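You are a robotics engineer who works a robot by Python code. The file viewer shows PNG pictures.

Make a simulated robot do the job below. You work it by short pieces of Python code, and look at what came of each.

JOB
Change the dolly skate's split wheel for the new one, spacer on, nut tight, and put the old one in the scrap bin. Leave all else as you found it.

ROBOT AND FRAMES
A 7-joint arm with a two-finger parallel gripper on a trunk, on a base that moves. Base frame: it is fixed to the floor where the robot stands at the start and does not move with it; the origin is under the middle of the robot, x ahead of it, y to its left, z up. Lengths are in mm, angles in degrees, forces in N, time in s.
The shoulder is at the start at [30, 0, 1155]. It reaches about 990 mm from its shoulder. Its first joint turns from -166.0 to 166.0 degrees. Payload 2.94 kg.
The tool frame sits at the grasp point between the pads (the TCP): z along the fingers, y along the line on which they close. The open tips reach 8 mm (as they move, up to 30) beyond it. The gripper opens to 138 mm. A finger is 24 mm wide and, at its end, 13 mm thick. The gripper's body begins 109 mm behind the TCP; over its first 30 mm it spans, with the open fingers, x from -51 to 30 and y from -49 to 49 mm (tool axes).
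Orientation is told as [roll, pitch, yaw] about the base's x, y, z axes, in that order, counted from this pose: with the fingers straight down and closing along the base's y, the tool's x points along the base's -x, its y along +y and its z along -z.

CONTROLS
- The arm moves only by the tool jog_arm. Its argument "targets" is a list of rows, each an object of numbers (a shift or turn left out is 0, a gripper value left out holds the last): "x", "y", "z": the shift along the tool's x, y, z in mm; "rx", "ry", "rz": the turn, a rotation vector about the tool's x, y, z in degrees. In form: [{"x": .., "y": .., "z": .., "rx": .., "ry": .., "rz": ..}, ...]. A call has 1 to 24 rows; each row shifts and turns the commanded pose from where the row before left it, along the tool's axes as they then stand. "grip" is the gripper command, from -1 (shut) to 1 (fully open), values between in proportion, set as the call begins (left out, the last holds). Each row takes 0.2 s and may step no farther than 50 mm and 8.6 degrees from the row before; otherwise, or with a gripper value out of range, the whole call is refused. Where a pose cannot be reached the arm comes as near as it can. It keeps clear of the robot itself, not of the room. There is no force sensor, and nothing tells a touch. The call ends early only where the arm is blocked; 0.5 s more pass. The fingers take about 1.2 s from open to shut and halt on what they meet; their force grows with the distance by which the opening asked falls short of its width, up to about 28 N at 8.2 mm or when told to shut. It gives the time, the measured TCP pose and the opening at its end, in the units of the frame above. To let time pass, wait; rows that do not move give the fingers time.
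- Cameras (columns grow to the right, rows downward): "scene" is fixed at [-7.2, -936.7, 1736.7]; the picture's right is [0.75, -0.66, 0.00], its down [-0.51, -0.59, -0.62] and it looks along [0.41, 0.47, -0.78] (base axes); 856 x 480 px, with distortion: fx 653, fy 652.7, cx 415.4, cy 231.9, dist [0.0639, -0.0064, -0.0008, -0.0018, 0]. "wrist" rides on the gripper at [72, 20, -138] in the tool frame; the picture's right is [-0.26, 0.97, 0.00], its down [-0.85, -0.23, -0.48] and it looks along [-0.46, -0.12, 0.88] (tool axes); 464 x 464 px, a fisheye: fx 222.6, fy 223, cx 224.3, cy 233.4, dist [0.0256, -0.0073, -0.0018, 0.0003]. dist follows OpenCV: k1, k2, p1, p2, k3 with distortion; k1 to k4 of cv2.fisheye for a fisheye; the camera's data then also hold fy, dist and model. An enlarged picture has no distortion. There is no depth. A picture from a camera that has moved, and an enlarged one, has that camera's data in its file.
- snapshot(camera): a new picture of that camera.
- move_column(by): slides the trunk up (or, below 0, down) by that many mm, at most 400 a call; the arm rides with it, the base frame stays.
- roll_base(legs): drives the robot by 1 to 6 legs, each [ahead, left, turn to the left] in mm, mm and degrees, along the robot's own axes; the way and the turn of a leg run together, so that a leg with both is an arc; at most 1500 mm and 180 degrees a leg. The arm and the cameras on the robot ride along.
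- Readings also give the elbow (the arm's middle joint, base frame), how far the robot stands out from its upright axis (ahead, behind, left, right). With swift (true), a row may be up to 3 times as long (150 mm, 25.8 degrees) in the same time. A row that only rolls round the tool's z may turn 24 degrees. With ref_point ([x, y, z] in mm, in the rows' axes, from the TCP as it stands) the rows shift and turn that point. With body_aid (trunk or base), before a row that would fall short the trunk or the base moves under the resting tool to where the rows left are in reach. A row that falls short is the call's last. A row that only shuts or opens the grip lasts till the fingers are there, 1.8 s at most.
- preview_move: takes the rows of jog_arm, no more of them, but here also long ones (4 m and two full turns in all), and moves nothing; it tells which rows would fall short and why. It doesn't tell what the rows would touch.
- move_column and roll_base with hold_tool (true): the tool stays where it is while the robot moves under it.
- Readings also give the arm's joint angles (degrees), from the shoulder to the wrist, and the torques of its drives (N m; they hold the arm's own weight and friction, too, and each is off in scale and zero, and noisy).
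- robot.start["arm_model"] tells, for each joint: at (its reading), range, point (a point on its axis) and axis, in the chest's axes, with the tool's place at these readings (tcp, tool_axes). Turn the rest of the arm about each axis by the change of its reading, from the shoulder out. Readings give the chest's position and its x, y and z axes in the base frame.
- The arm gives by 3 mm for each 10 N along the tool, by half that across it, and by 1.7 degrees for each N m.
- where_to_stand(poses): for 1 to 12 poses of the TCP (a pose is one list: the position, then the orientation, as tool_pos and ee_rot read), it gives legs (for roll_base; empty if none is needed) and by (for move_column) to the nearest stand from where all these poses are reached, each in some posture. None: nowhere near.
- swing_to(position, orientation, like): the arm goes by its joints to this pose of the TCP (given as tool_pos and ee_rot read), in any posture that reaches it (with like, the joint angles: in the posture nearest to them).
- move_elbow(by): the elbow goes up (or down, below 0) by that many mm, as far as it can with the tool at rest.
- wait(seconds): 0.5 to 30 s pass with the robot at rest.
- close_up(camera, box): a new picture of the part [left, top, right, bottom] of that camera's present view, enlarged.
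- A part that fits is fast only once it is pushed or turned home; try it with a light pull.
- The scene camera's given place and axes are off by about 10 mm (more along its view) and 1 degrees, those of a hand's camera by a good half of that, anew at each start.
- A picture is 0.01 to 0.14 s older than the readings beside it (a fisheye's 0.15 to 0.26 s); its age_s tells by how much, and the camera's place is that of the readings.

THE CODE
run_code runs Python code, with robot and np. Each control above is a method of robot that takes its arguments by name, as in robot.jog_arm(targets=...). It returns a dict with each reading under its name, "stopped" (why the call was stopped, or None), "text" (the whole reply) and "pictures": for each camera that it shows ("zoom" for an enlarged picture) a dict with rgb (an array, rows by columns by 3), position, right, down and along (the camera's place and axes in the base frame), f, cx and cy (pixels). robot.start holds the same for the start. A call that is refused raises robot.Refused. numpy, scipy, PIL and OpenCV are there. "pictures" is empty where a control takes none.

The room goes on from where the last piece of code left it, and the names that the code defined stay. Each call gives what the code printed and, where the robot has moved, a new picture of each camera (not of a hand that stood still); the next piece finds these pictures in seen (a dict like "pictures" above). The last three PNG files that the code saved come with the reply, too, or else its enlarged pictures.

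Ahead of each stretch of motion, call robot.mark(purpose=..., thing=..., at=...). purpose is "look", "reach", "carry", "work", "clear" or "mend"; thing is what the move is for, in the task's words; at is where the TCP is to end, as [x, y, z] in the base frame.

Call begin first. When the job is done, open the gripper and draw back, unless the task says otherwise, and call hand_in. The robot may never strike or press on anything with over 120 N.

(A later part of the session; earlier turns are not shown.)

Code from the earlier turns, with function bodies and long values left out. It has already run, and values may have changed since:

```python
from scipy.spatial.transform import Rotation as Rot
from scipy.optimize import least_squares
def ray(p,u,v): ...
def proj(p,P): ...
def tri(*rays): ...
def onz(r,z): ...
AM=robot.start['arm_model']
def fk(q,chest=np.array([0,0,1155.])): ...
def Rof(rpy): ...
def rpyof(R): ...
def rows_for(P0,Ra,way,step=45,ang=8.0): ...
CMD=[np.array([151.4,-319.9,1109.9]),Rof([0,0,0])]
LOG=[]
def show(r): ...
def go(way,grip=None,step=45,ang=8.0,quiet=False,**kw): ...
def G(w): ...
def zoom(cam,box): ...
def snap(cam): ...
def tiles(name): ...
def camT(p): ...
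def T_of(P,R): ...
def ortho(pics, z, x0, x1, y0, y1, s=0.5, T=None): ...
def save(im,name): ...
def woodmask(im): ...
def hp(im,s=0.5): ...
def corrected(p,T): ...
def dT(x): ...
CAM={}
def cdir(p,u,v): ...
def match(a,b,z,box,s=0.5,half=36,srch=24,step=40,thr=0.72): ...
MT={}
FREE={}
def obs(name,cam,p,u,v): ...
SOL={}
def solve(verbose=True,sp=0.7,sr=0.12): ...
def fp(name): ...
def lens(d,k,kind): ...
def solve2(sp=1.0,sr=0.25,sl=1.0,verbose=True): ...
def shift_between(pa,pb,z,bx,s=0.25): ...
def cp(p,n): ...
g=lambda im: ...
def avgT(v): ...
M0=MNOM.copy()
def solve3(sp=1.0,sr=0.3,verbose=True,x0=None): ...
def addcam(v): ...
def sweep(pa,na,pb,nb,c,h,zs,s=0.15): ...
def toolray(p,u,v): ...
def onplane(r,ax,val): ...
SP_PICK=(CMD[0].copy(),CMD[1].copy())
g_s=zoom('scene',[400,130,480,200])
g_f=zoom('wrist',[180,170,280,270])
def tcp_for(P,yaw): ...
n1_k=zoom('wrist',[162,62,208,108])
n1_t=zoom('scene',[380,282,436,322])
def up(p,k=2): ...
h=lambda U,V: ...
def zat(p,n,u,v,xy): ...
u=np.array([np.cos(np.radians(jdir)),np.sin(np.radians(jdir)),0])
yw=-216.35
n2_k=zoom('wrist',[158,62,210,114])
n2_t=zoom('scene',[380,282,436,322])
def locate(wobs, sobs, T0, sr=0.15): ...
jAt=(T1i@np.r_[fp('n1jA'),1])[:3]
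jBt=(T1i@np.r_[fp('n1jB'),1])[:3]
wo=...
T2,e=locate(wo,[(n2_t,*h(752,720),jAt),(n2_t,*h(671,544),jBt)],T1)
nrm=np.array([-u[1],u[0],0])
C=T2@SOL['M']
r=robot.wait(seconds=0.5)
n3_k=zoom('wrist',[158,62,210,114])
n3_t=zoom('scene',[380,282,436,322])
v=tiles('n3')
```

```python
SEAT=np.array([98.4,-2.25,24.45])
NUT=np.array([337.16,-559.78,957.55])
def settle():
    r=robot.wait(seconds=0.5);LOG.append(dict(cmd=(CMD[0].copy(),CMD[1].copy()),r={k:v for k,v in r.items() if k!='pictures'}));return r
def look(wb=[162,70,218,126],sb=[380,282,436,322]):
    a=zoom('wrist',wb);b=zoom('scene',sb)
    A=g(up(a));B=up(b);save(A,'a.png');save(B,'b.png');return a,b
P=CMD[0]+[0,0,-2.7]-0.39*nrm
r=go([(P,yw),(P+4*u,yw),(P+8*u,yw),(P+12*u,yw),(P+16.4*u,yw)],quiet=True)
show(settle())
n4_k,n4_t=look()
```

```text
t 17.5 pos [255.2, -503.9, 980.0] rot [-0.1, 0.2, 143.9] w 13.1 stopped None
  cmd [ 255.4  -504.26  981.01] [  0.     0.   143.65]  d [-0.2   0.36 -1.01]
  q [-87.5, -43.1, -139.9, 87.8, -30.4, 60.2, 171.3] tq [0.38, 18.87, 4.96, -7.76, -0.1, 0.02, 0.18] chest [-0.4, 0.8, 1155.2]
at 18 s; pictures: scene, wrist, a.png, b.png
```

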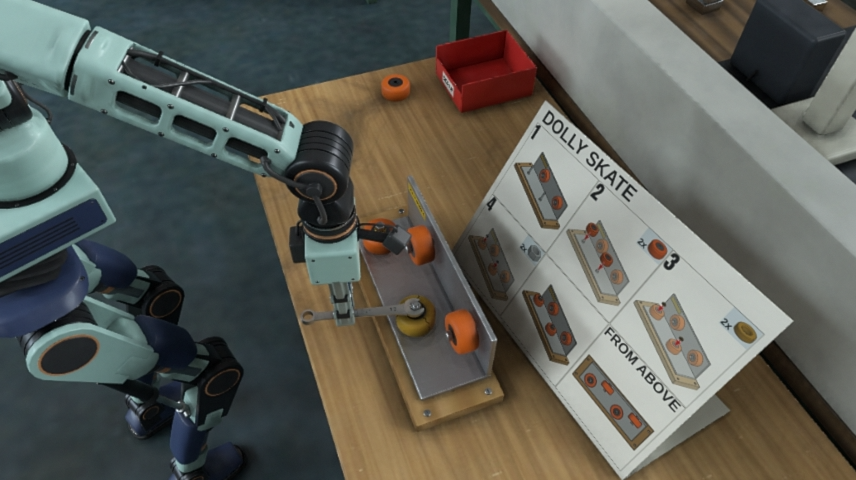

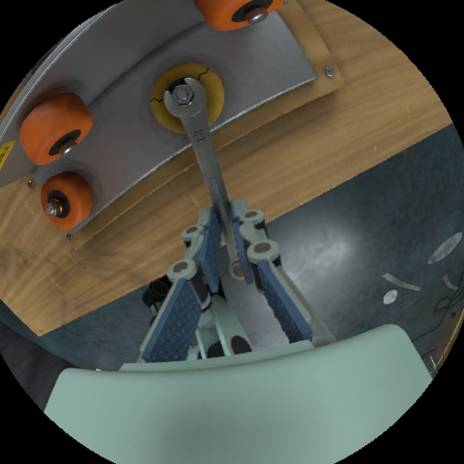

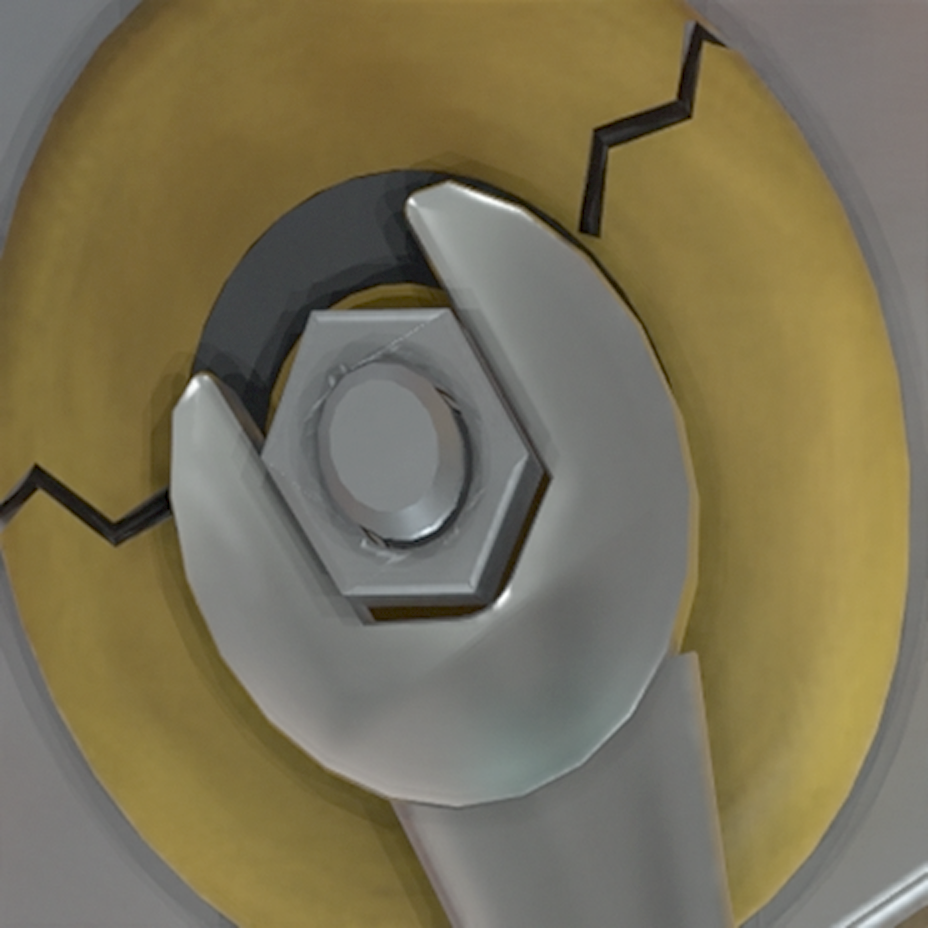

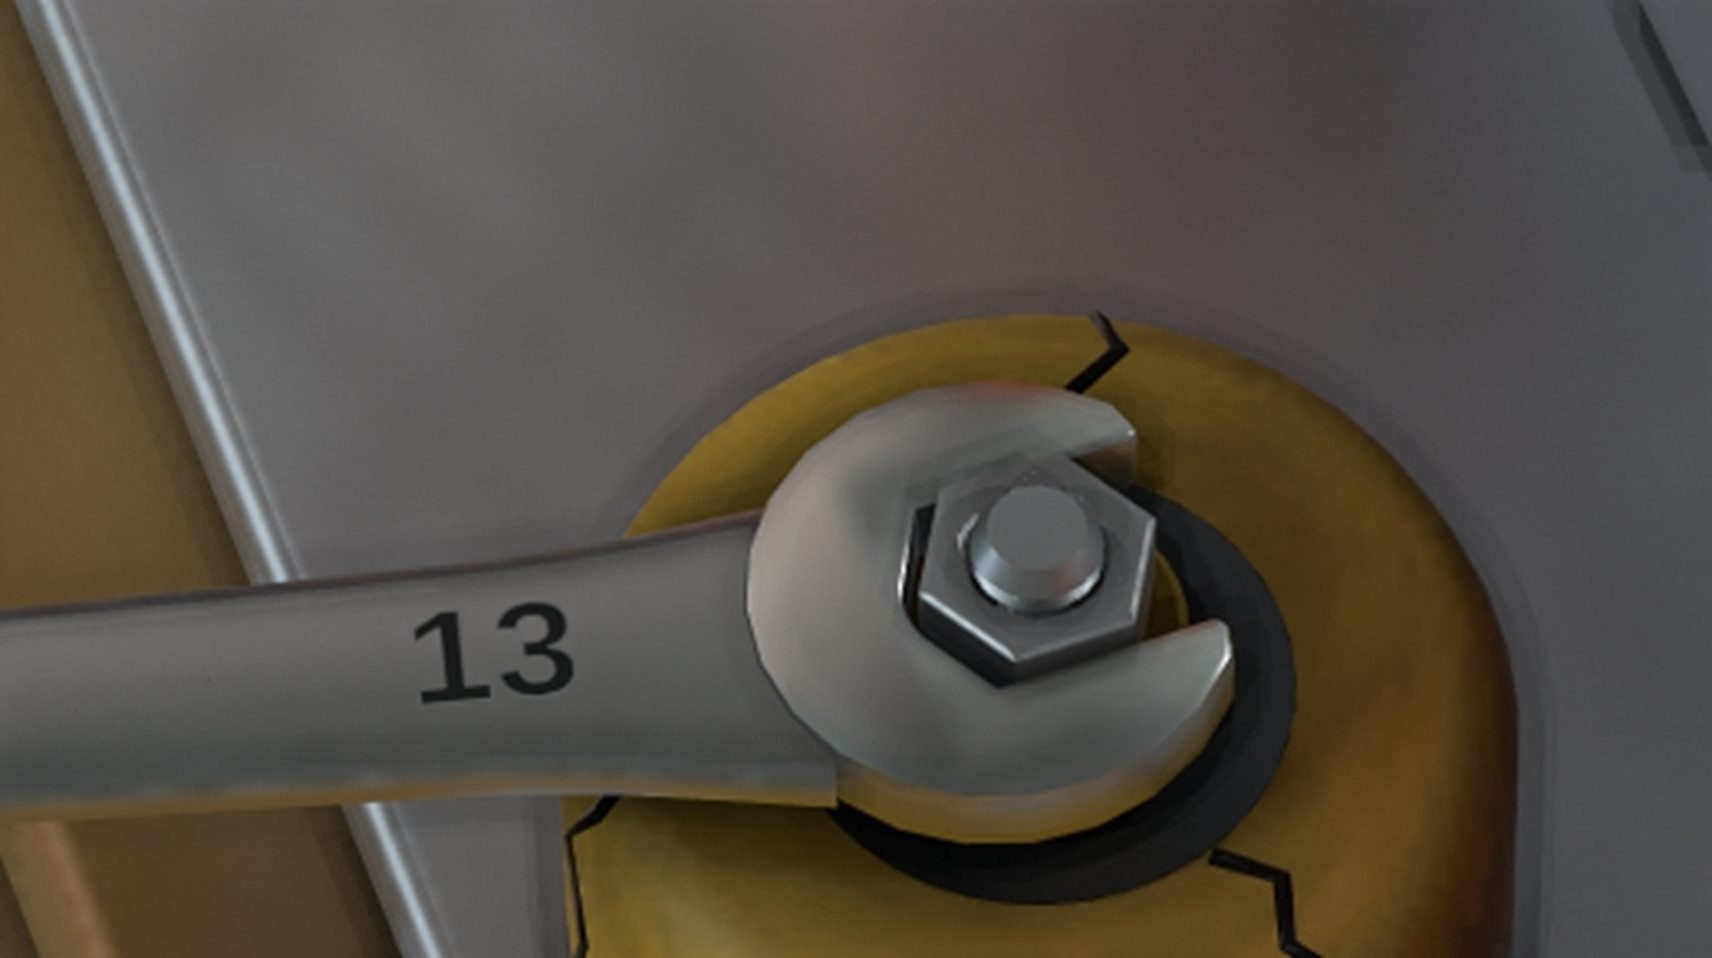

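```python
jdt=np.array([np.cos(np.radians(15)),-np.sin(np.radians(15)),0])
CEN=CMD[0]+CMD[1]@(SEAT+1.0*jdt);print(CEN)
def arc(y0,y1,n,dz=0.,off=0.2,cen=None):
    cen=CEN if cen is None else cen
    return [(cen+[0,0,dz]-Rof([0,0,y])@(SEAT+off*jdt),y) for y in np.linspace(y0,y1,n+1)[1:]]
way=arc(yw,yw+20,8,dz=0.5)
robot.mark(purpose="work",thing="nut",at=[float(x) for x in way[-1][0]])
r=go(way,quiet=True)
show(settle())
a,b=look()
```

```text
[ 336.92 -561.13  956.56]
t 20.1 pos [241.1, -532.9, 980.8] rot [-0.6, 0.0, 163.1] w 13.5 stopped None
  cmd [ 241.67 -535.59  981.51] [  0.     0.   163.65]  d [-0.57  2.69 -0.71]
  q [-83.2, -49.2, -133.3, 81.0, -36.7, 66.1, 152.0] tq [0.69, 21.03, 6.49, -9.26, -0.98, -1.57, -0.25] chest [0.0, 1.8, 1154.0]
at 20 s; pictures: scene, wrist, a.png, b.png
```

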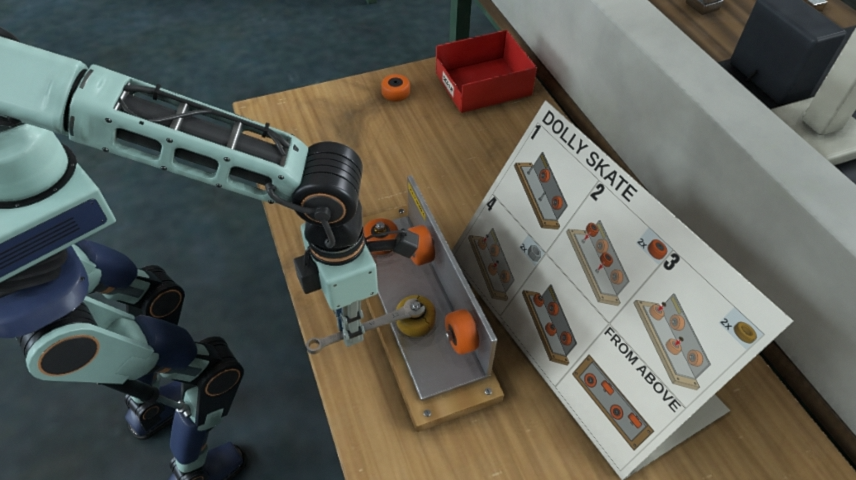

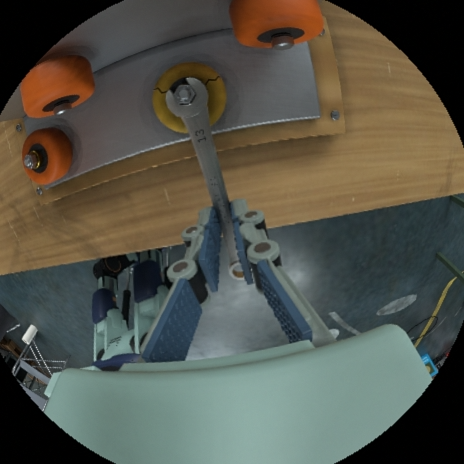

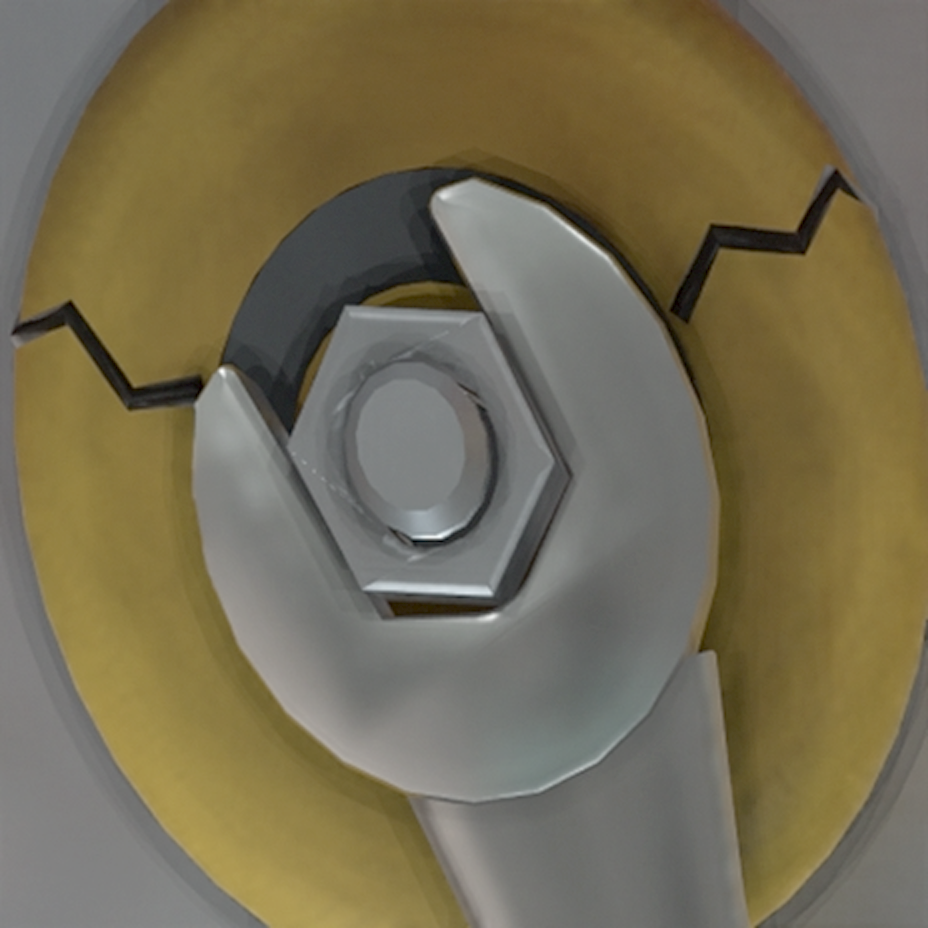

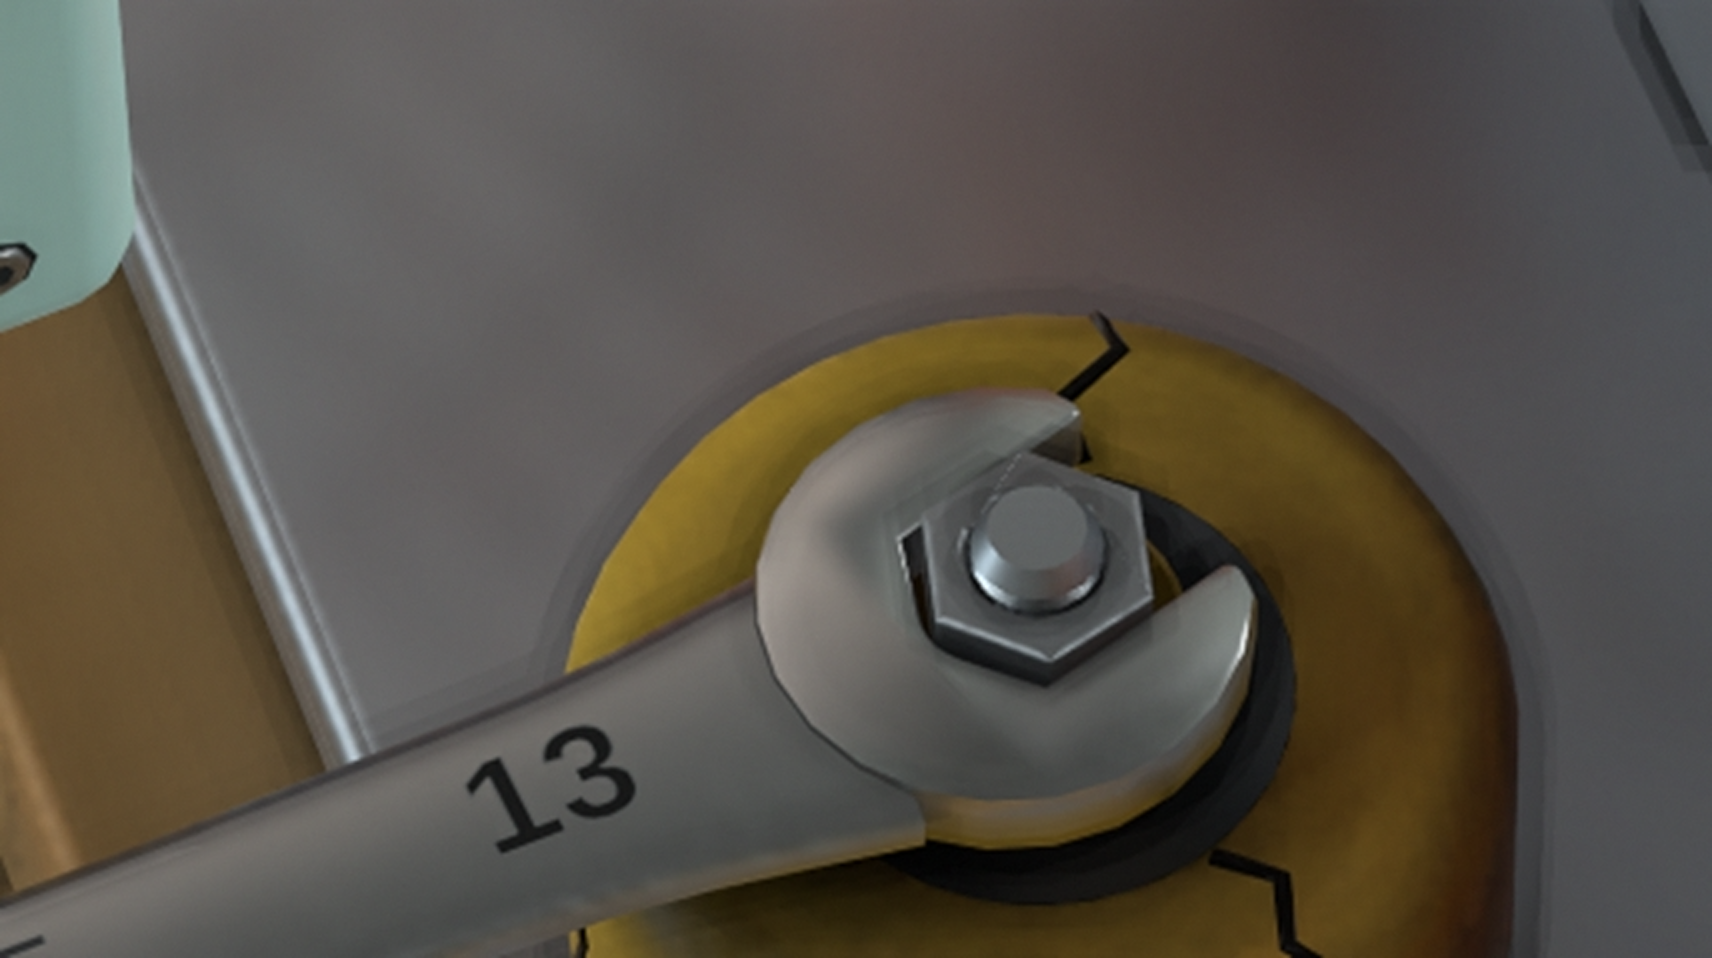

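```python
def axes(q,chest=np.array([0,0,1155.])):
    T=np.eye(4);out=[]
    for i in range(7):
        a=np.array(AM['axis'][i]);a=a/np.linalg.norm(a);p=np.array(AM['point'][i])
        out.append((T[:3,:3]@a,(T@np.r_[p,1])[:3]+chest))
        R=Rot.from_rotvec(a*np.radians(q[i]-AM['at'][i])).as_matrix()
        M=np.eye(4);M[:3,:3]=R;M[:3,3]=p-R@p;T=T@M
    return out
def nuttorque(r):
    q=r['joint angles'];tq=np.array(r['joint torques']);ax=axes(q);T=fk(q);tip=(T@[0,0,26,1])[:3]
    A=[];
    for a,p in ax[4:]:
        c=np.cross(a,(tip-p)/1000);A.append([c[0],c[1],a[2]])
    F=np.linalg.solve(np.array(A),tq[4:]-[-0.03,0.02,0.08])
    l=-(T[:3,:3]@SEAT)/1000
    return F,round(l[0]*F[1]-l[1]*F[0]+F[2],2)
print(nuttorque(LOG[-1]['r']))
y=yw+20
for k in range(2):
    r=go(arc(y,y+18,5,dz=0.5),quiet=True);y+=18
    print(y-yw,r['joint torques'],nuttorque(r),np.array(r['tool_pos'])-CMD[0],r['grip_width'])
a,b=look()
```

```text
(array([ 1.67, -5.89,  0.33]), np.float64(0.84))
38.0 [-0.67, 20.91, 7.73, -6.13, 0.26, -0.75, 0.21] (array([ 2.45, -1.2 , -0.13]), np.float64(0.0)) [-0.43  0.37 -0.81] 13.3
56.0 [-0.25, 22.07, 7.32, -5.51, 0.12, 0.35, -0.04] (array([-0.31,  1.23,  0.12]), np.float64(-0.0)) [-1.14  1.25 -0.11] 13.3
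at 23 s; pictures: scene, wrist, a.png, b.png
```

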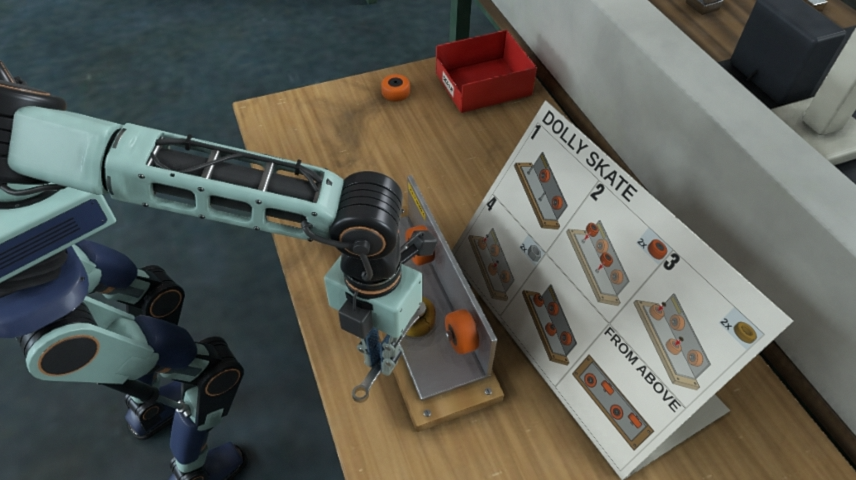

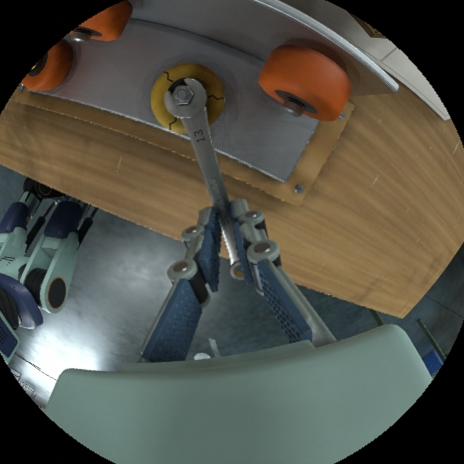

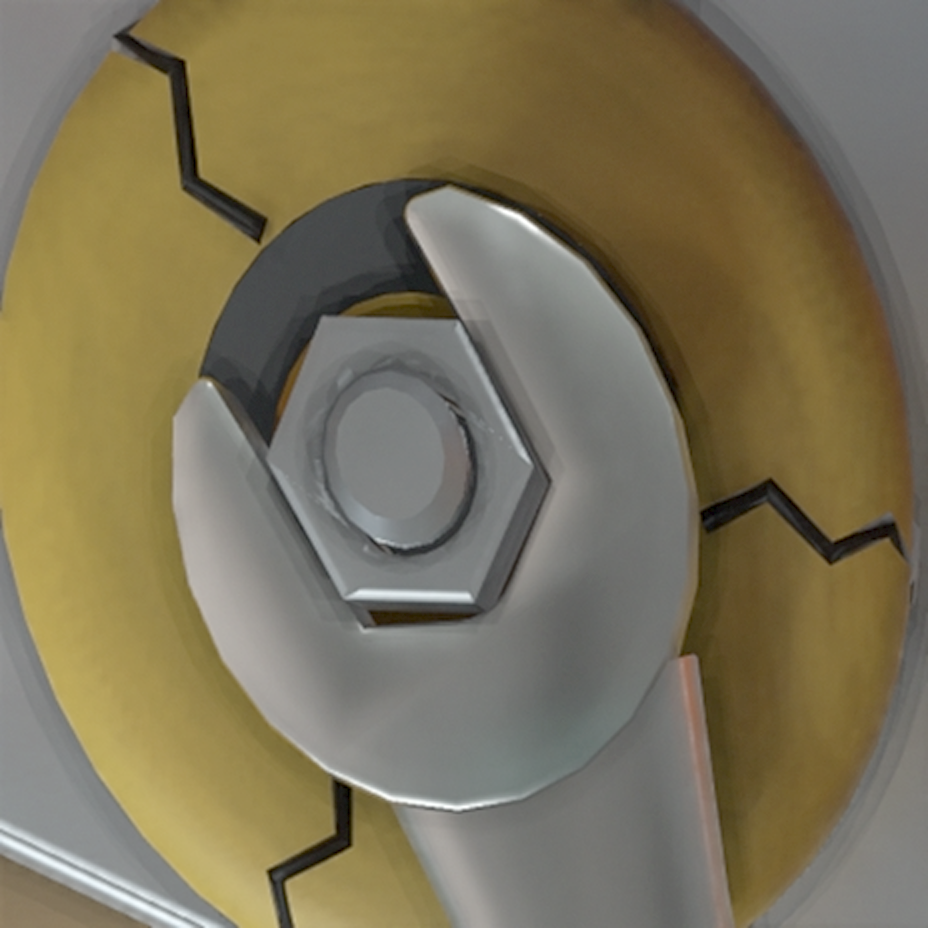

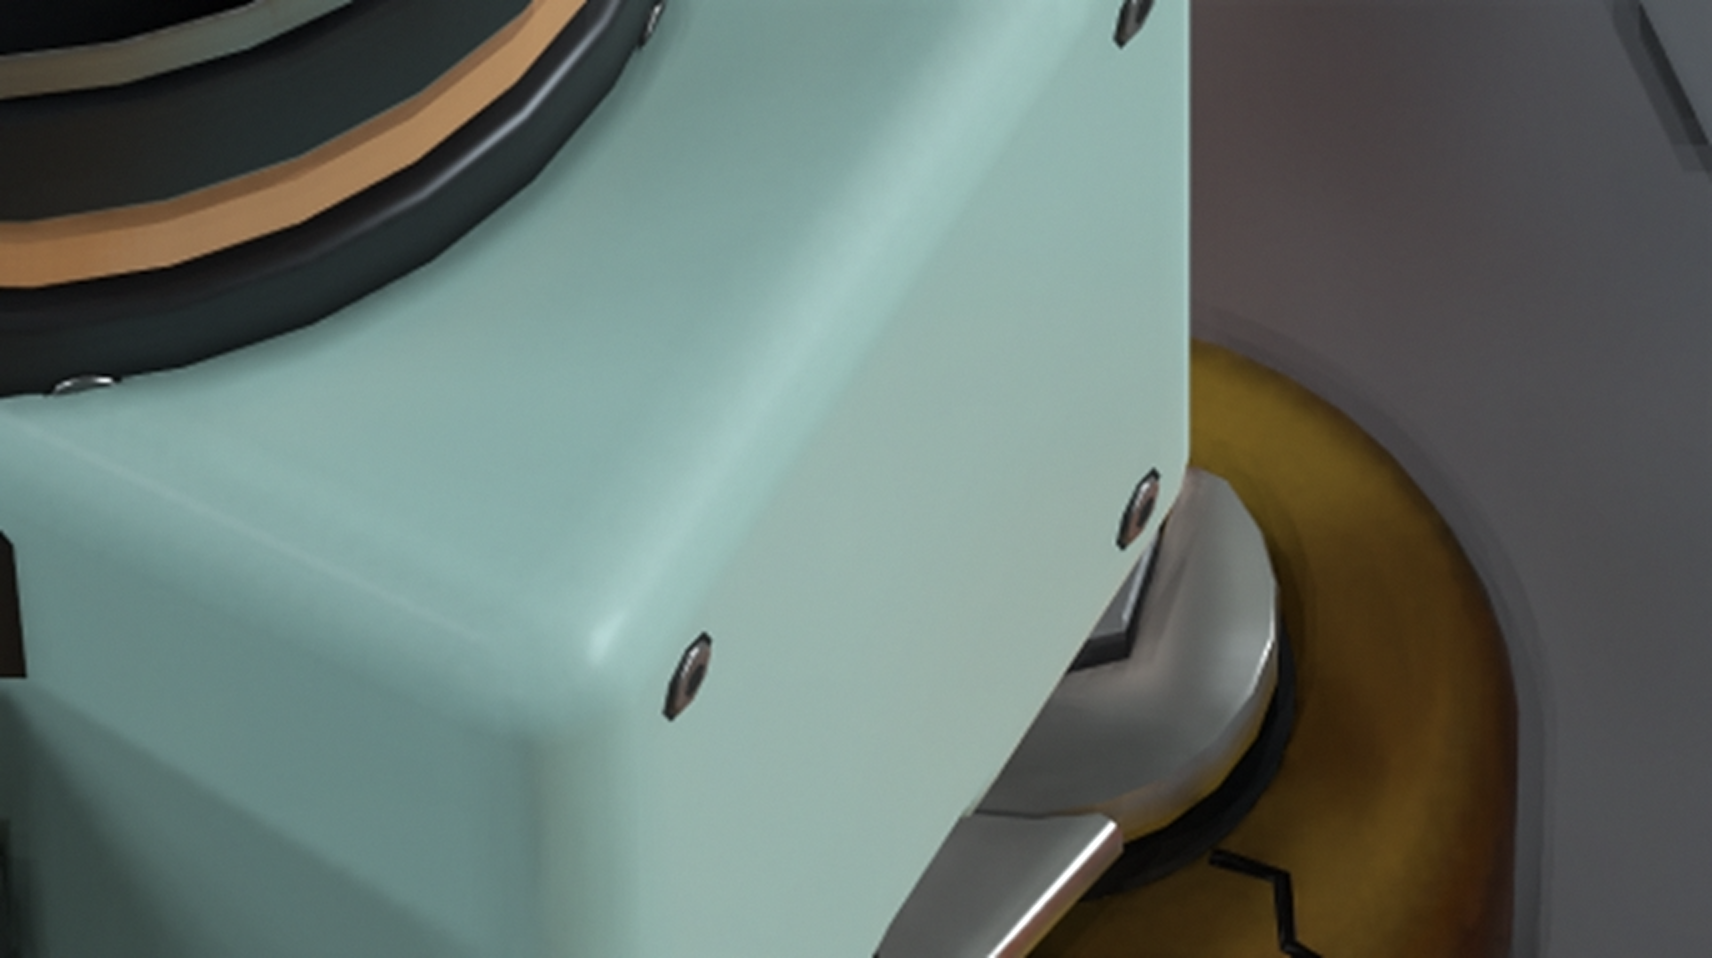

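```python
y=yw+56;ud=CMD[1]@jdt;P=CMD[0].copy();print(y,P,ud)
NUTANG=(y+180+15)%60;print('nut corner dir',NUTANG)
robot.mark(purpose="carry",thing="spanner",at=[float(x) for x in SP_PICK[0]])
way=[(P-6*ud,y),(P-17*ud+[0,0,1],y),(P-24*ud+[0,0,40],y+2),([255,-545,1060],y+10),([380,-400,1068],-125),([500,-345,1062],-107),([575,-342,1010],-98),([587.1,-343.5,950],-97.2),([587.1,-343.5,918],-97.2),([587.1,-343.5,911.5],-97.2),([587.1,-343.5,908.8],-97.2)]
r=go(way,step=48)
a=zoom('scene',[400,130,480,200]);b=zoom('wrist',[160,70,216,126])
```

```text
-160.35 [ 244.84 -596.45  981.51] [0.82 0.57 0.  ]
nut corner dir 34.650000000000006
t 27.1 pos [585.7, -344.2, 908.7] rot [-0.1, -0.1, -97.4] w 13.3 stopped None
  cmd [ 587.1 -343.5  908.8] [  0.    0.  -97.2]  d [-1.4 -0.7 -0.1]
  q [-123.9, -72.3, -120.0, 57.6, -58.2, 76.1, 90.2] tq [0.57, 22.18, 7.0, -4.06, -0.06, -0.09, 0.15] chest [0.2, 0.1, 1153.8]
at 27 s; pictures: scene, wrist, 215_zoom.png, 216_zoom.png
```

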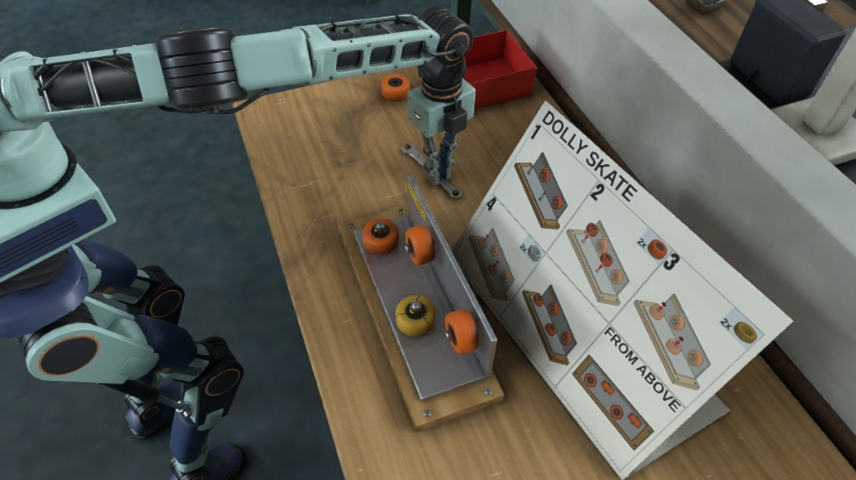

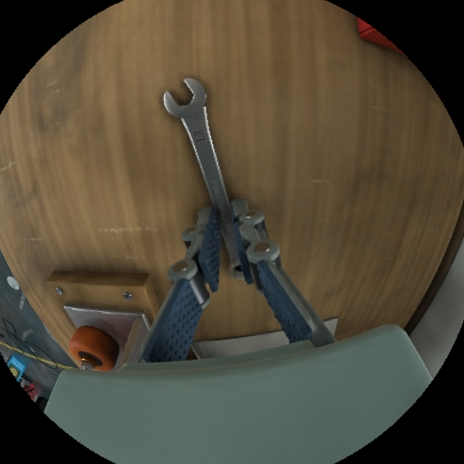

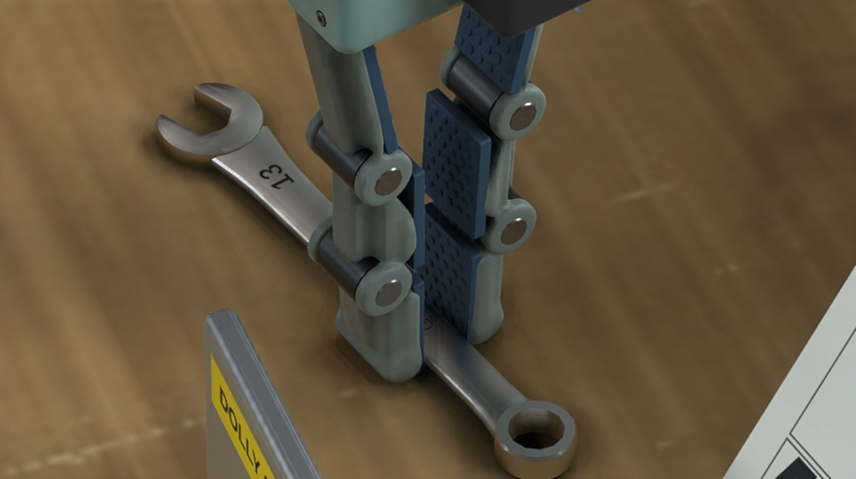

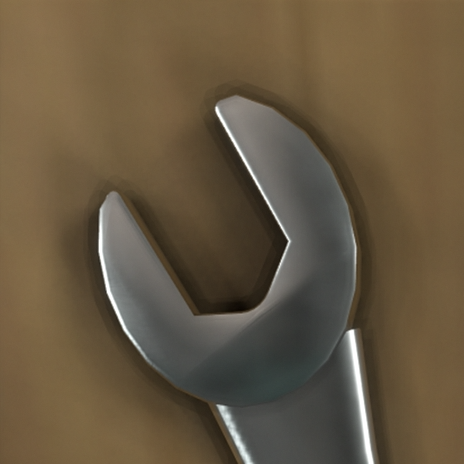

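```python
robot.mark(purpose="clear",thing="spanner",at=[587,-343,960])
r=go([(CMD[0]+[0,0,0.3],-97.2),(CMD[0]+[0,0,1],-97.2)],grip=G(23),quiet=True);print(r['grip_width'])
SP_PUT=(CMD[0].copy(),CMD[1].copy())
robot.mark(purpose="reach",thing="nut",at=[337,-560,979])
way=[([587,-343.5,950],-100),([560,-350,1025],-116),([490,-395,1062],-140),([400,-490,1062],-170),([345,-550,1040],-192),([336.5,-560.3,1005],-200)]
r=go(way,step=48,ang=8.4,quiet=True)
r=settle();show(r);print(r['text'].split('\n')[6:8])
v=tiles('m1');addcam(v)
m1_k,m1_t=look([185,175,265,255],[372,255,448,325])
```

```text
23.1
t 31.7 pos [336.2, -559.6, 1004.7] rot [0.2, 0.0, 160.1] w 23.1 stopped None
  cmd [ 336.5 -560.3 1005. ] [  0.   0. 160.]  d [-0.3  0.7 -0.3]
  q [-96.2, -58.0, -130.4, 60.0, -41.6, 77.8, 158.8] tq [0.29, 22.0, 6.18, -6.55, -0.02, 0.01, 0.05] chest [0.4, 0.0, 1153.7]
['elbow: [88.9, -313.5, 1324.3]', 'trunk travel left (down, up): [-375.0, 79.0]']
at 32 s; pictures: scene, wrist, a.png, b.png
```

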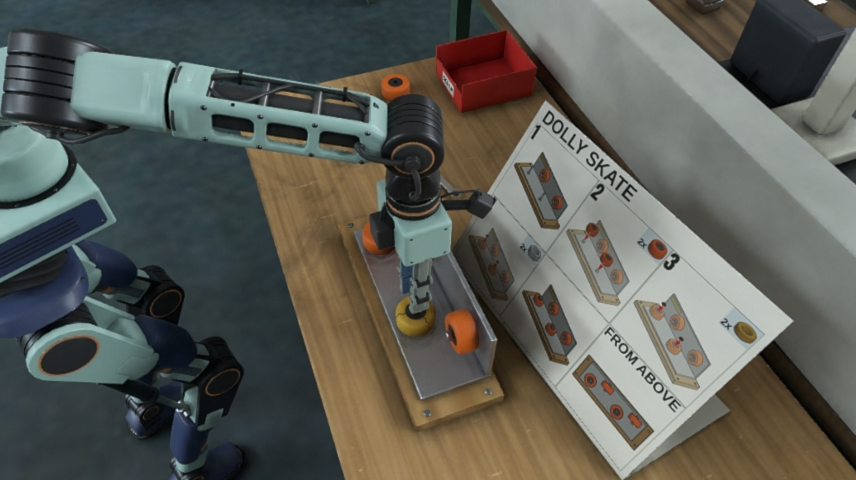

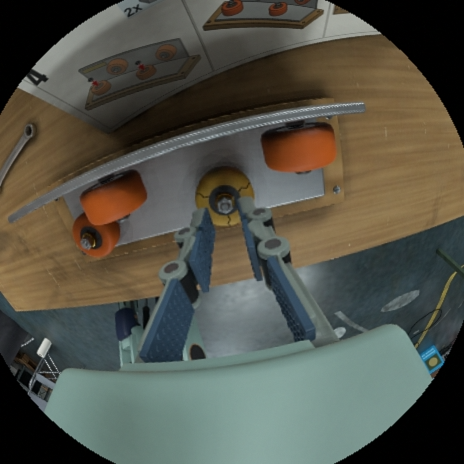

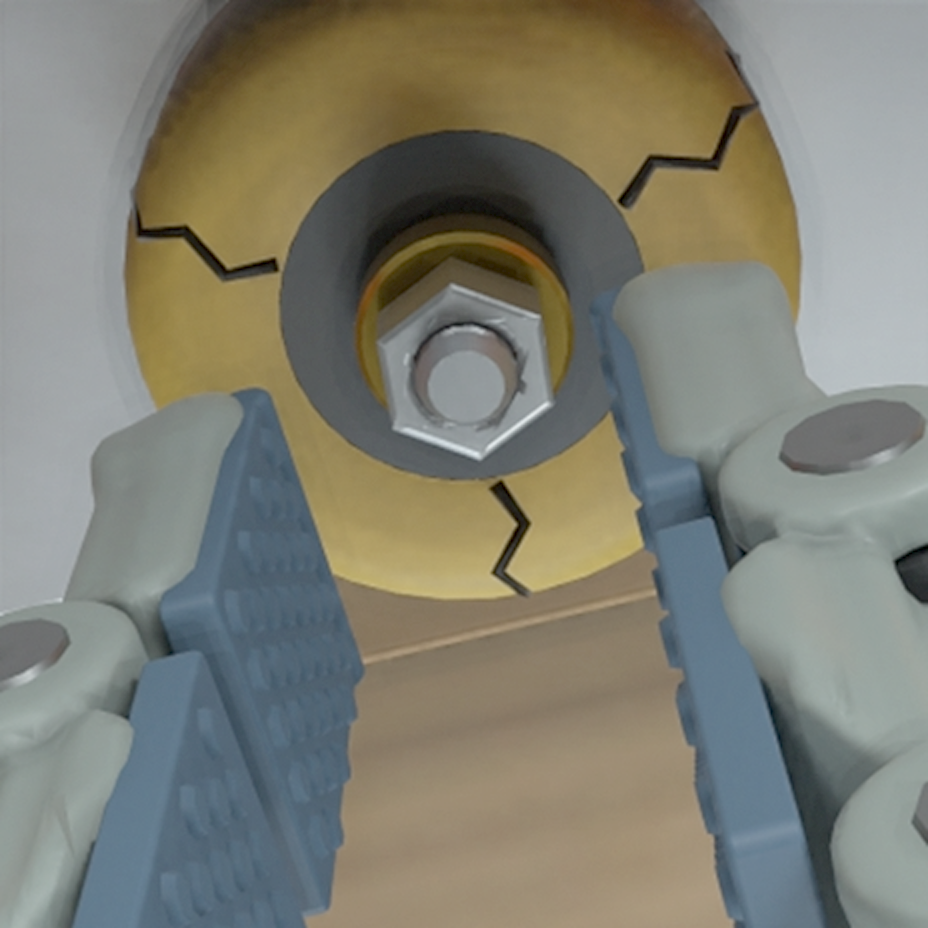

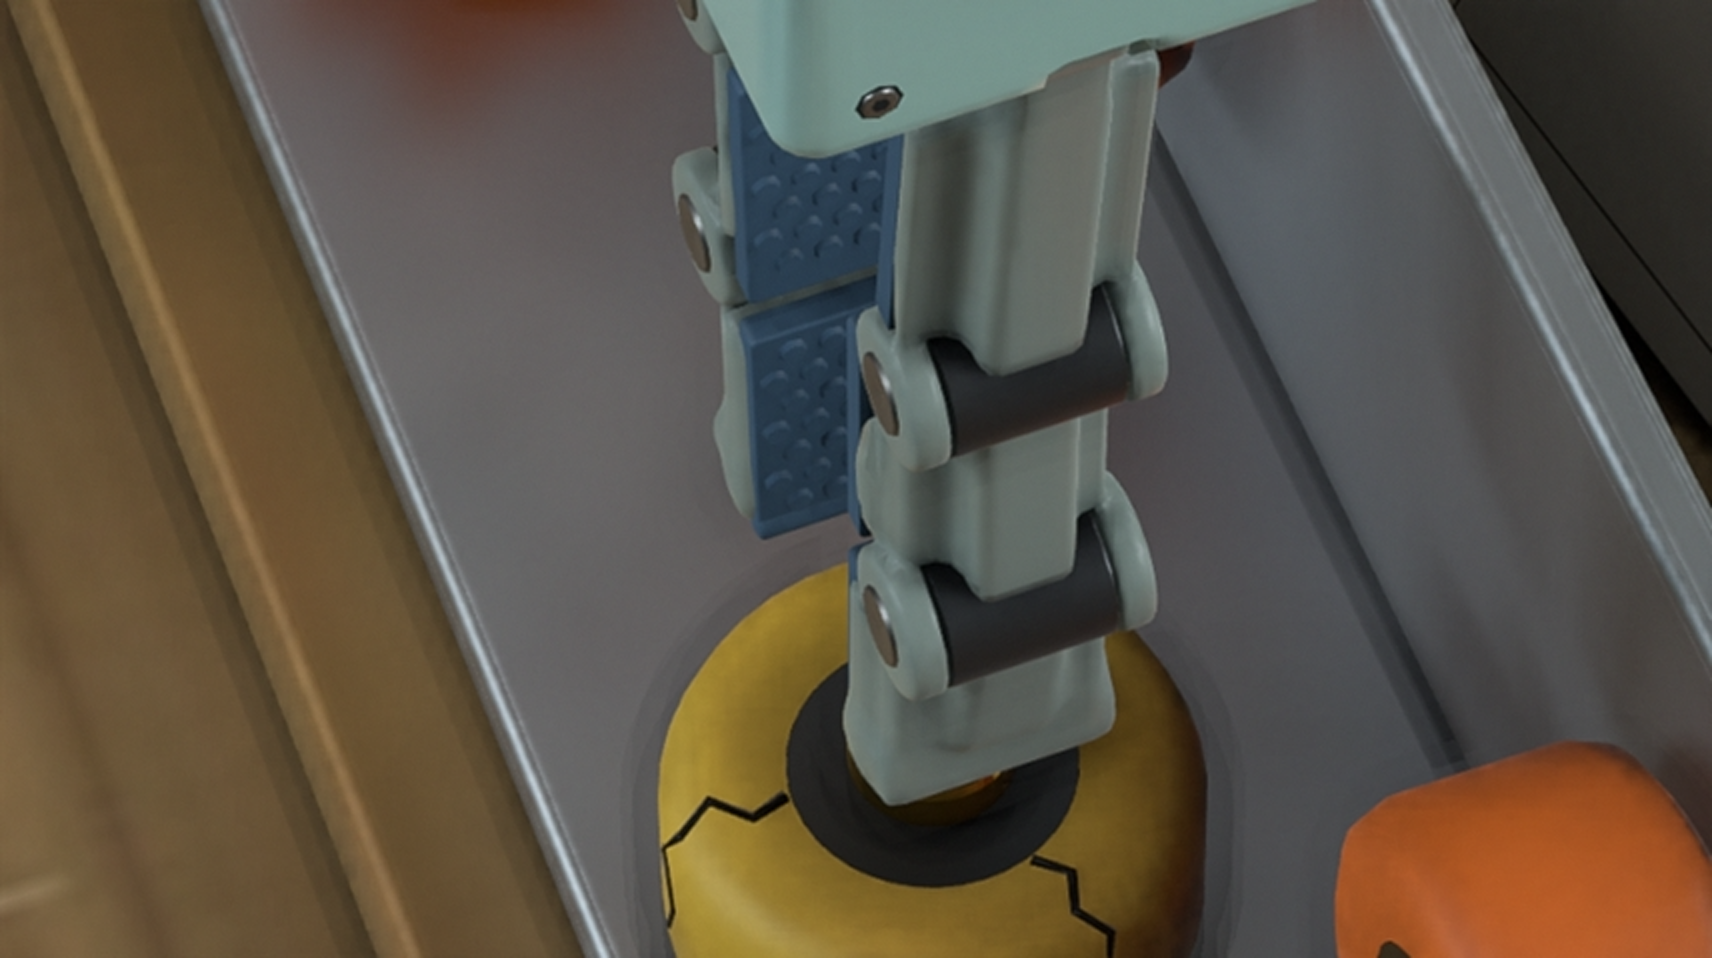

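```python
for a in ('S','n3','start'):
    MT['m1',a]=match('m1',a,SOL['zt'],(150,560,-820,-180),step=32,half=30)
    print(a,len(MT['m1',a]),np.median([m[5]-m[4] for m in MT['m1',a]],0))
obs('n1stud','m1',m1_k,*h(466,385));obs('n1crk2','m1',m1_k,*h(624,203))
for k in list(FREE):
    if k.startswith('f2') or k.startswith('f3'): FREE.pop(k)
# pins: (view, group, sx, sy, cam, dir)
PINS=[]
def pin(view,grp,sx,sy,cam,p,uu,vv): PINS.append((view,grp,sx,sy,cam,cdir(p,uu,vv)))
pin('p5','d13',1,1,'p5',g_f,325,211);pin('p5','d13',1,-1,'p5',g_f,59,280);pin('p5','p13',1,1,'p5',g_f,377,358)
pin('p5','p13',-1,1,'S',g_s,523,111);pin('p5','d13',-1,1,'S',g_s,514,228);pin('p5','p13',-1,-1,'S',g_s,390,178);pin('p5','d13',-1,-1,'S',g_s,390,288)
m1_f=zoom('wrist',[155,190,295,330])
pin('m1','d23',1,1,'m1',m1_k,*h(852,436));pin('m1','d23',-1,-1,'S',m1_t,*h(694,233));pin('m1','d23',-1,1,'S',m1_t,*h(880,626));pin('m1','p23',-1,1,'S',m1_t,*h(881,393))
save(up(m1_f),'a.png')
```

```text
S 97 [-0.4   1.71  0.  ]
n3 92 [-0.35  1.75  0.  ]
start 94 [-0.42  1.73  0.  ]
at 32 s; pictures: a.png
```

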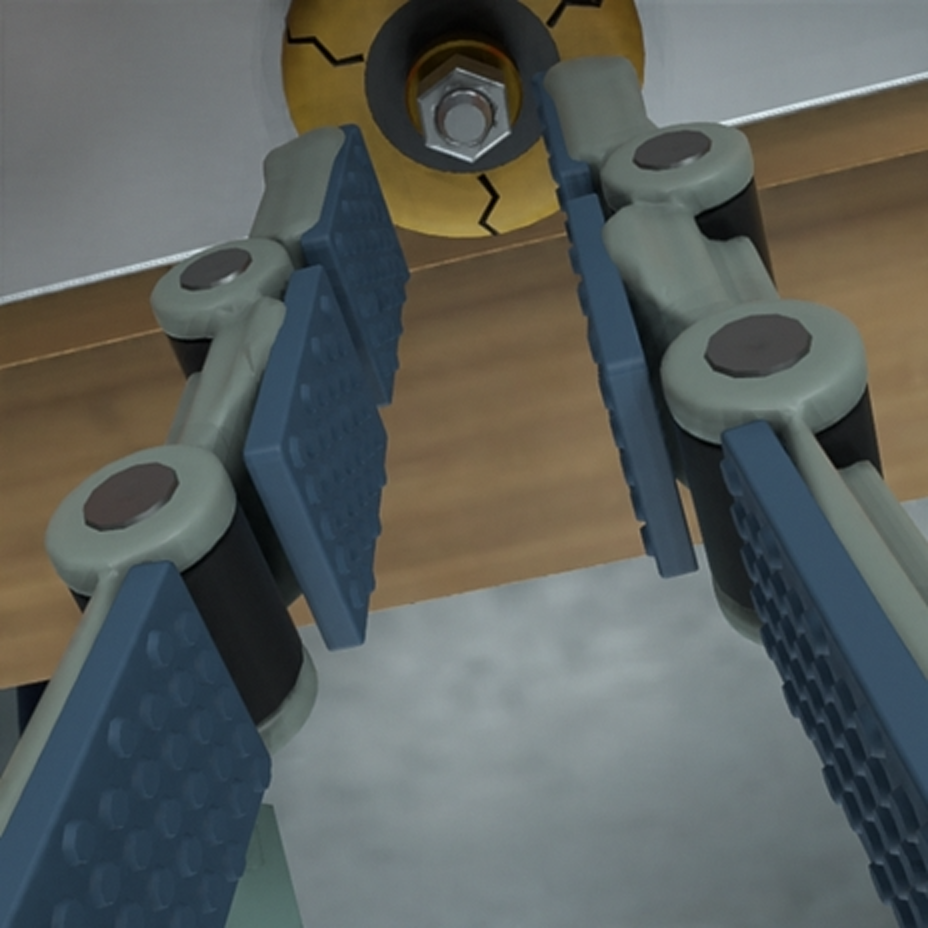

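```python
pin('m1','d23',1,-1,'m1',m1_f,*h(214,267));pin('m1','p23',1,-1,'m1',m1_f,*h(130,494));pin('m1','p23',1,1,'m1',m1_f,*h(758,343))
obs('m1tipF','m1',m1_k,*h(362,668));obs('m1tipF','S',m1_t,*h(763,540))
STALE={'p1','p2','p3','p4','n1','n2'}
def solve4(verbose=True):
    wn=[n for n in CAM if CAM[n]['kind']=='w'];grps=sorted({p[1] for p in PINS});ng=len(grps)
    O=14+2*ng
    def Ts(x):
        M=dT(np.r_[x[:3],0,0,0])@M0@dT(np.r_[0,0,0,x[3:6]]);T={'S':CAM['S']['T0']@dT(x[6:12])};Tt={}
        for i,n in enumerate(wn): Tt[n]=CAM[n]['Tt0']@dT(x[O+6*i:O+6+6*i]);T[n]=Tt[n]@M
        return T,Tt,M
    pre=[(k,np.array([m[1] for m in M]),np.array([m[3] for m in M])) for k,M in MT.items() if len(M)]
    def res(x,parts=False):
        T,Tt,M=Ts(x);z=880+x[12];out=[];info={}
        for (a,b),da,db in pre:
            PP=[]
            for n,d in ((a,da),(b,db)):
                D=d@T[n][:3,:3].T;o=T[n][:3,3];PP.append(o+D*((z-o[2])/D[:,2])[:,None])
            e=(PP[0]-PP[1])[:,:2];out.append(e.ravel()/0.5)
        for n,L in FREE.items():
            if len(L)<2: continue
            rs=[(T[c][:3,3],T[c][:3,:3]@d) for c,d in L];P,_=tri(*rs);info[n]=(P,_)
            for o,d in rs: out.append(np.cross(P-o,d)/(0.15 if n[0] in 'nm' and n!='newwheel' else 0.4))
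        pe=[]
        for view,grp,sx,sy,cam,d in PINS:
            j=grps.index(grp);P=Tt[view]@np.array([sx*(12.6+x[13]),sy*(22+x[14+2*j]),(-9 if grp[0]=='d' else -48)+x[15+2*j],1])
            e=np.cross(P[:3]-T[cam][:3,3],T[cam][:3,:3]@d);out.append(e/0.15);pe.append(round(np.linalg.norm(e),2))
        info['pins']=pe
        if parts: return info
        return np.concatenate(out)
    def full(x):
        r=res(x);r=r/np.sqrt(np.sqrt(1+r**2/3))
        pr=[x[:3]/[3.5,3.5,2.],x[3:6]/0.5,x[6:9]/12,x[9:12]/1.0]+[np.r_[x[O+6*i:O+3+6*i]/(2. if n in STALE else 1.),x[O+3+6*i:O+6+6*i]/(0.4 if n in STALE else 0.2)] for i,n in enumerate(wn)]
        return np.concatenate([r]+pr)
    x=np.zeros(O+6*len(wn));x[:12]=SOL['x3'][:12]
    s=least_squares(full,x,x_scale='jac',max_nfev=15);x=s.x
    T,Tt,M=Ts(x)
    for n in CAM: CAM[n]['T']=T[n]
    for n in Tt: CAM[n]['Tt']=Tt[n]
    sd=np.sqrt(np.diag(np.linalg.inv(s.jac.T@s.jac)))
    SOL.update(M=M,S=T['S'],zt=880+x[12],x4=x)
    if verbose:
        print('M',M[:3,3],x[3:6],'sd',sd[:6]);print('S',x[6:12]);print('zt',880+x[12]);print('pinx',12.6+x[13],[(g_,22+x[14+2*j],(-9 if g_[0]=='d' else -48)+x[15+2*j]) for j,g_ in enumerate(grps)])
        for i,n in enumerate(wn): print(n,Tt[n][:3,3],rpyof(Tt[n][:3,:3]),'minus prior',Tt[n][:3,3]-CAM[n]['Tt0'][:3,3])
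        for k,v in res(x,True).items(): print(k,v)
import time;t=time.time();solve4();print(time.time()-t)
Ti=np.linalg.inv(CAM['m1']['Tt'])
print('stud in tool',(Ti@np.r_[fp('n1stud'),1])[:3],'tipF',(Ti@np.r_[fp('m1tipF'),1])[:3])
zn=fp('n1c1')[2]
cs=[onz(ray(cp(m1_k,'m1'),*h(*uv)),zn) for uv in ((452,285),(542,317),(555,403),(481,461),(391,429),(378,339))]
print(np.mean(cs,0),[round(np.degrees(np.arctan2(*(cs[i]-cs[i+3])[1::-1]))%60,1) for i in range(3)])
```

```text
M [  72.03   18.27 -138.46] [-0.08 -0.1   0.84] sd [0.23 0.2  1.97 0.08 0.08 0.09]
S [ 9.83  1.92 -0.74  1.19  0.22  0.69]
zt 880.214683530213
pinx 13.192356545913807 [('d13', np.float64(19.895781378095567), np.float64(-9.419829503869929)), ('d23', np.float64(25.42873207389258), np.float64(-8.549852540712326)), ('p13', np.float64(20.95275520404593), np.float64(-49.28601110280044)), ('p23', np.float64(26.39316532147479), np.float64(-48.44550653731718))]
start [ 152.22 -320.24 1109.22] [-0.01 -0.    0.  ] minus prior [ 0.62 -0.84 -0.83]
p1 [ 365.55 -305.2  1097.09] [ 0.39  0.17 41.25] minus prior [-4.05 -0.8   1.24]
p2 [ 589.91 -311.36 1018.01] [ 0.37  0.05 85.93] minus prior [-1.54  0.69 -1.64]
p3 [ 586.41 -344.31  949.49] [  0.16  -0.08 -97.15] minus prior [-0.25 -1.05 -0.21]
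p4 [ 587.05 -343.2   910.42] [ -0.1    0.09 -97.03] minus prior [-0.2   0.15  0.82]
p5 [ 586.81 -343.27  908.93] [  0.06   0.12 -97.12] minus prior [-0.39  0.19  0.43]
n1 [ 240.21 -494.08 1014.72] [ -0.02  -0.33 143.84] minus prior [ 1.37  0.17 -0.89]
n2 [ 241.82 -497.63  985.93] [ -0.13  -0.02 143.81] minus prior [ 1.74 -0.16  1.78]
n3 [ 241.32 -497.35  984.36] [ -0.06   0.13 143.78] minus prior [1.29 0.07 0.06]
m1 [ 335.53 -559.06 1004.92] [  0.08  -0.15 159.95] minus prior [-0.82  0.89  0.07]
newwheel (array([ 687.88, -105.04,  909.51]), [0.15, 0.03, 0.18])
screw1 (array([ 387.85, -340.55,  903.56]), [0.33, 0.33])
screw2 (array([ 471.46, -373.24,  903.56]), [0.19, 0.19])
ring (array([ 579.03, -394.21,  889.32]), [0.43, 0.74, 0.82, 0.24])
n1stud (array([ 337.4 , -560.1 ,  961.91]), [0.22, 0.13, 0.03, 0.08, 0.07])
n1c6 (array([ 343.4 , -555.27,  958.  ]), [0.11, 0.18, 0.06, 0.07])
n1c1 (array([ 344.42, -562.68,  958.51]), [0.11, 0.16, 0.04, 0.04])
n1c2 (array([ 338.59, -567.29,  958.48]), [0.07, 0.18, 0.04, 0.09])
n1c4 (array([ 330.46, -557.23,  958.12]), [0.14, 0.19, 0.03, 0.03])
n1c5 (array([ 336.39, -552.43,  958.07]), [0.12, 0.19, 0.06, 0.05])
n1crk1 (array([ 349.89, -549.52,  944.69]), [0.19, 0.18])
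n1crk2 (array([ 337.06, -575.94,  944.85]), [0.04, 0.08, 0.02, 0.03, 0.11])
n3jA (array([ 316.22, -558.6 ,  961.16]), [0.14, 0.13])
n3jB (array([ 321.02, -545.85,  960.57]), [0.17, 0.15])
n3tA (array([ 329.09, -563.97,  960.83]), [0.15, 0.13])
n3tB (array([ 334.1 , -550.55,  960.99]), [0.18, 0.17])
m1tipF (array([ 328.51, -543.81,  976.85]), [0.15, 0.14])
pins [np.float64(0.13), np.float64(0.1), np.float64(0.11), np.float64(0.2), np.float64(0.44), np.float64(0.26), np.float64(0.12), np.float64(0.12), np.float64(0.08), np.float64(0.04), np.float64(0.11), np.float64(0.18), np.float64(0.08), np.float64(0.06)]
7.893166780471802
stud in tool [ 2.22  0.27 43.  ] tipF [-11.75 -11.95  28.08]
[ 336.98 -559.92  958.51] [np.float64(32.9), np.float64(32.3), np.float64(32.8)]
at 32 s; pictures: none, as the robot has not moved
```

```python
STUD=fp('n1stud').copy();ZSP=951.75
P=CMD[0]+[1.85,-1.05,-24.7];print(P)
r=go([(P+[0,0,10],-207.3),(P,-207.3)],quiet=True)
r=settle();show(r)
m2_k,m2_t=look([190,185,260,255],[380,275,445,330])
```

```text
[ 338.35 -561.35  980.3 ]
t 33.1 pos [337.6, -560.3, 979.5] rot [-0.2, 0.1, 152.6] w 23.1 stopped None
  cmd [ 338.35 -561.35  980.3 ] [  0.    0.  152.7]  d [-0.75  1.05 -0.8 ]
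  q [-96.6, -59.5, -132.0, 60.9, -41.3, 75.0, 166.2] tq [0.31, 22.67, 6.27, -6.58, 0.0, 0.07, 0.07] chest [0.4, 0.0, 1153.7]
at 33 s; pictures: scene, wrist, a.png, b.png
```

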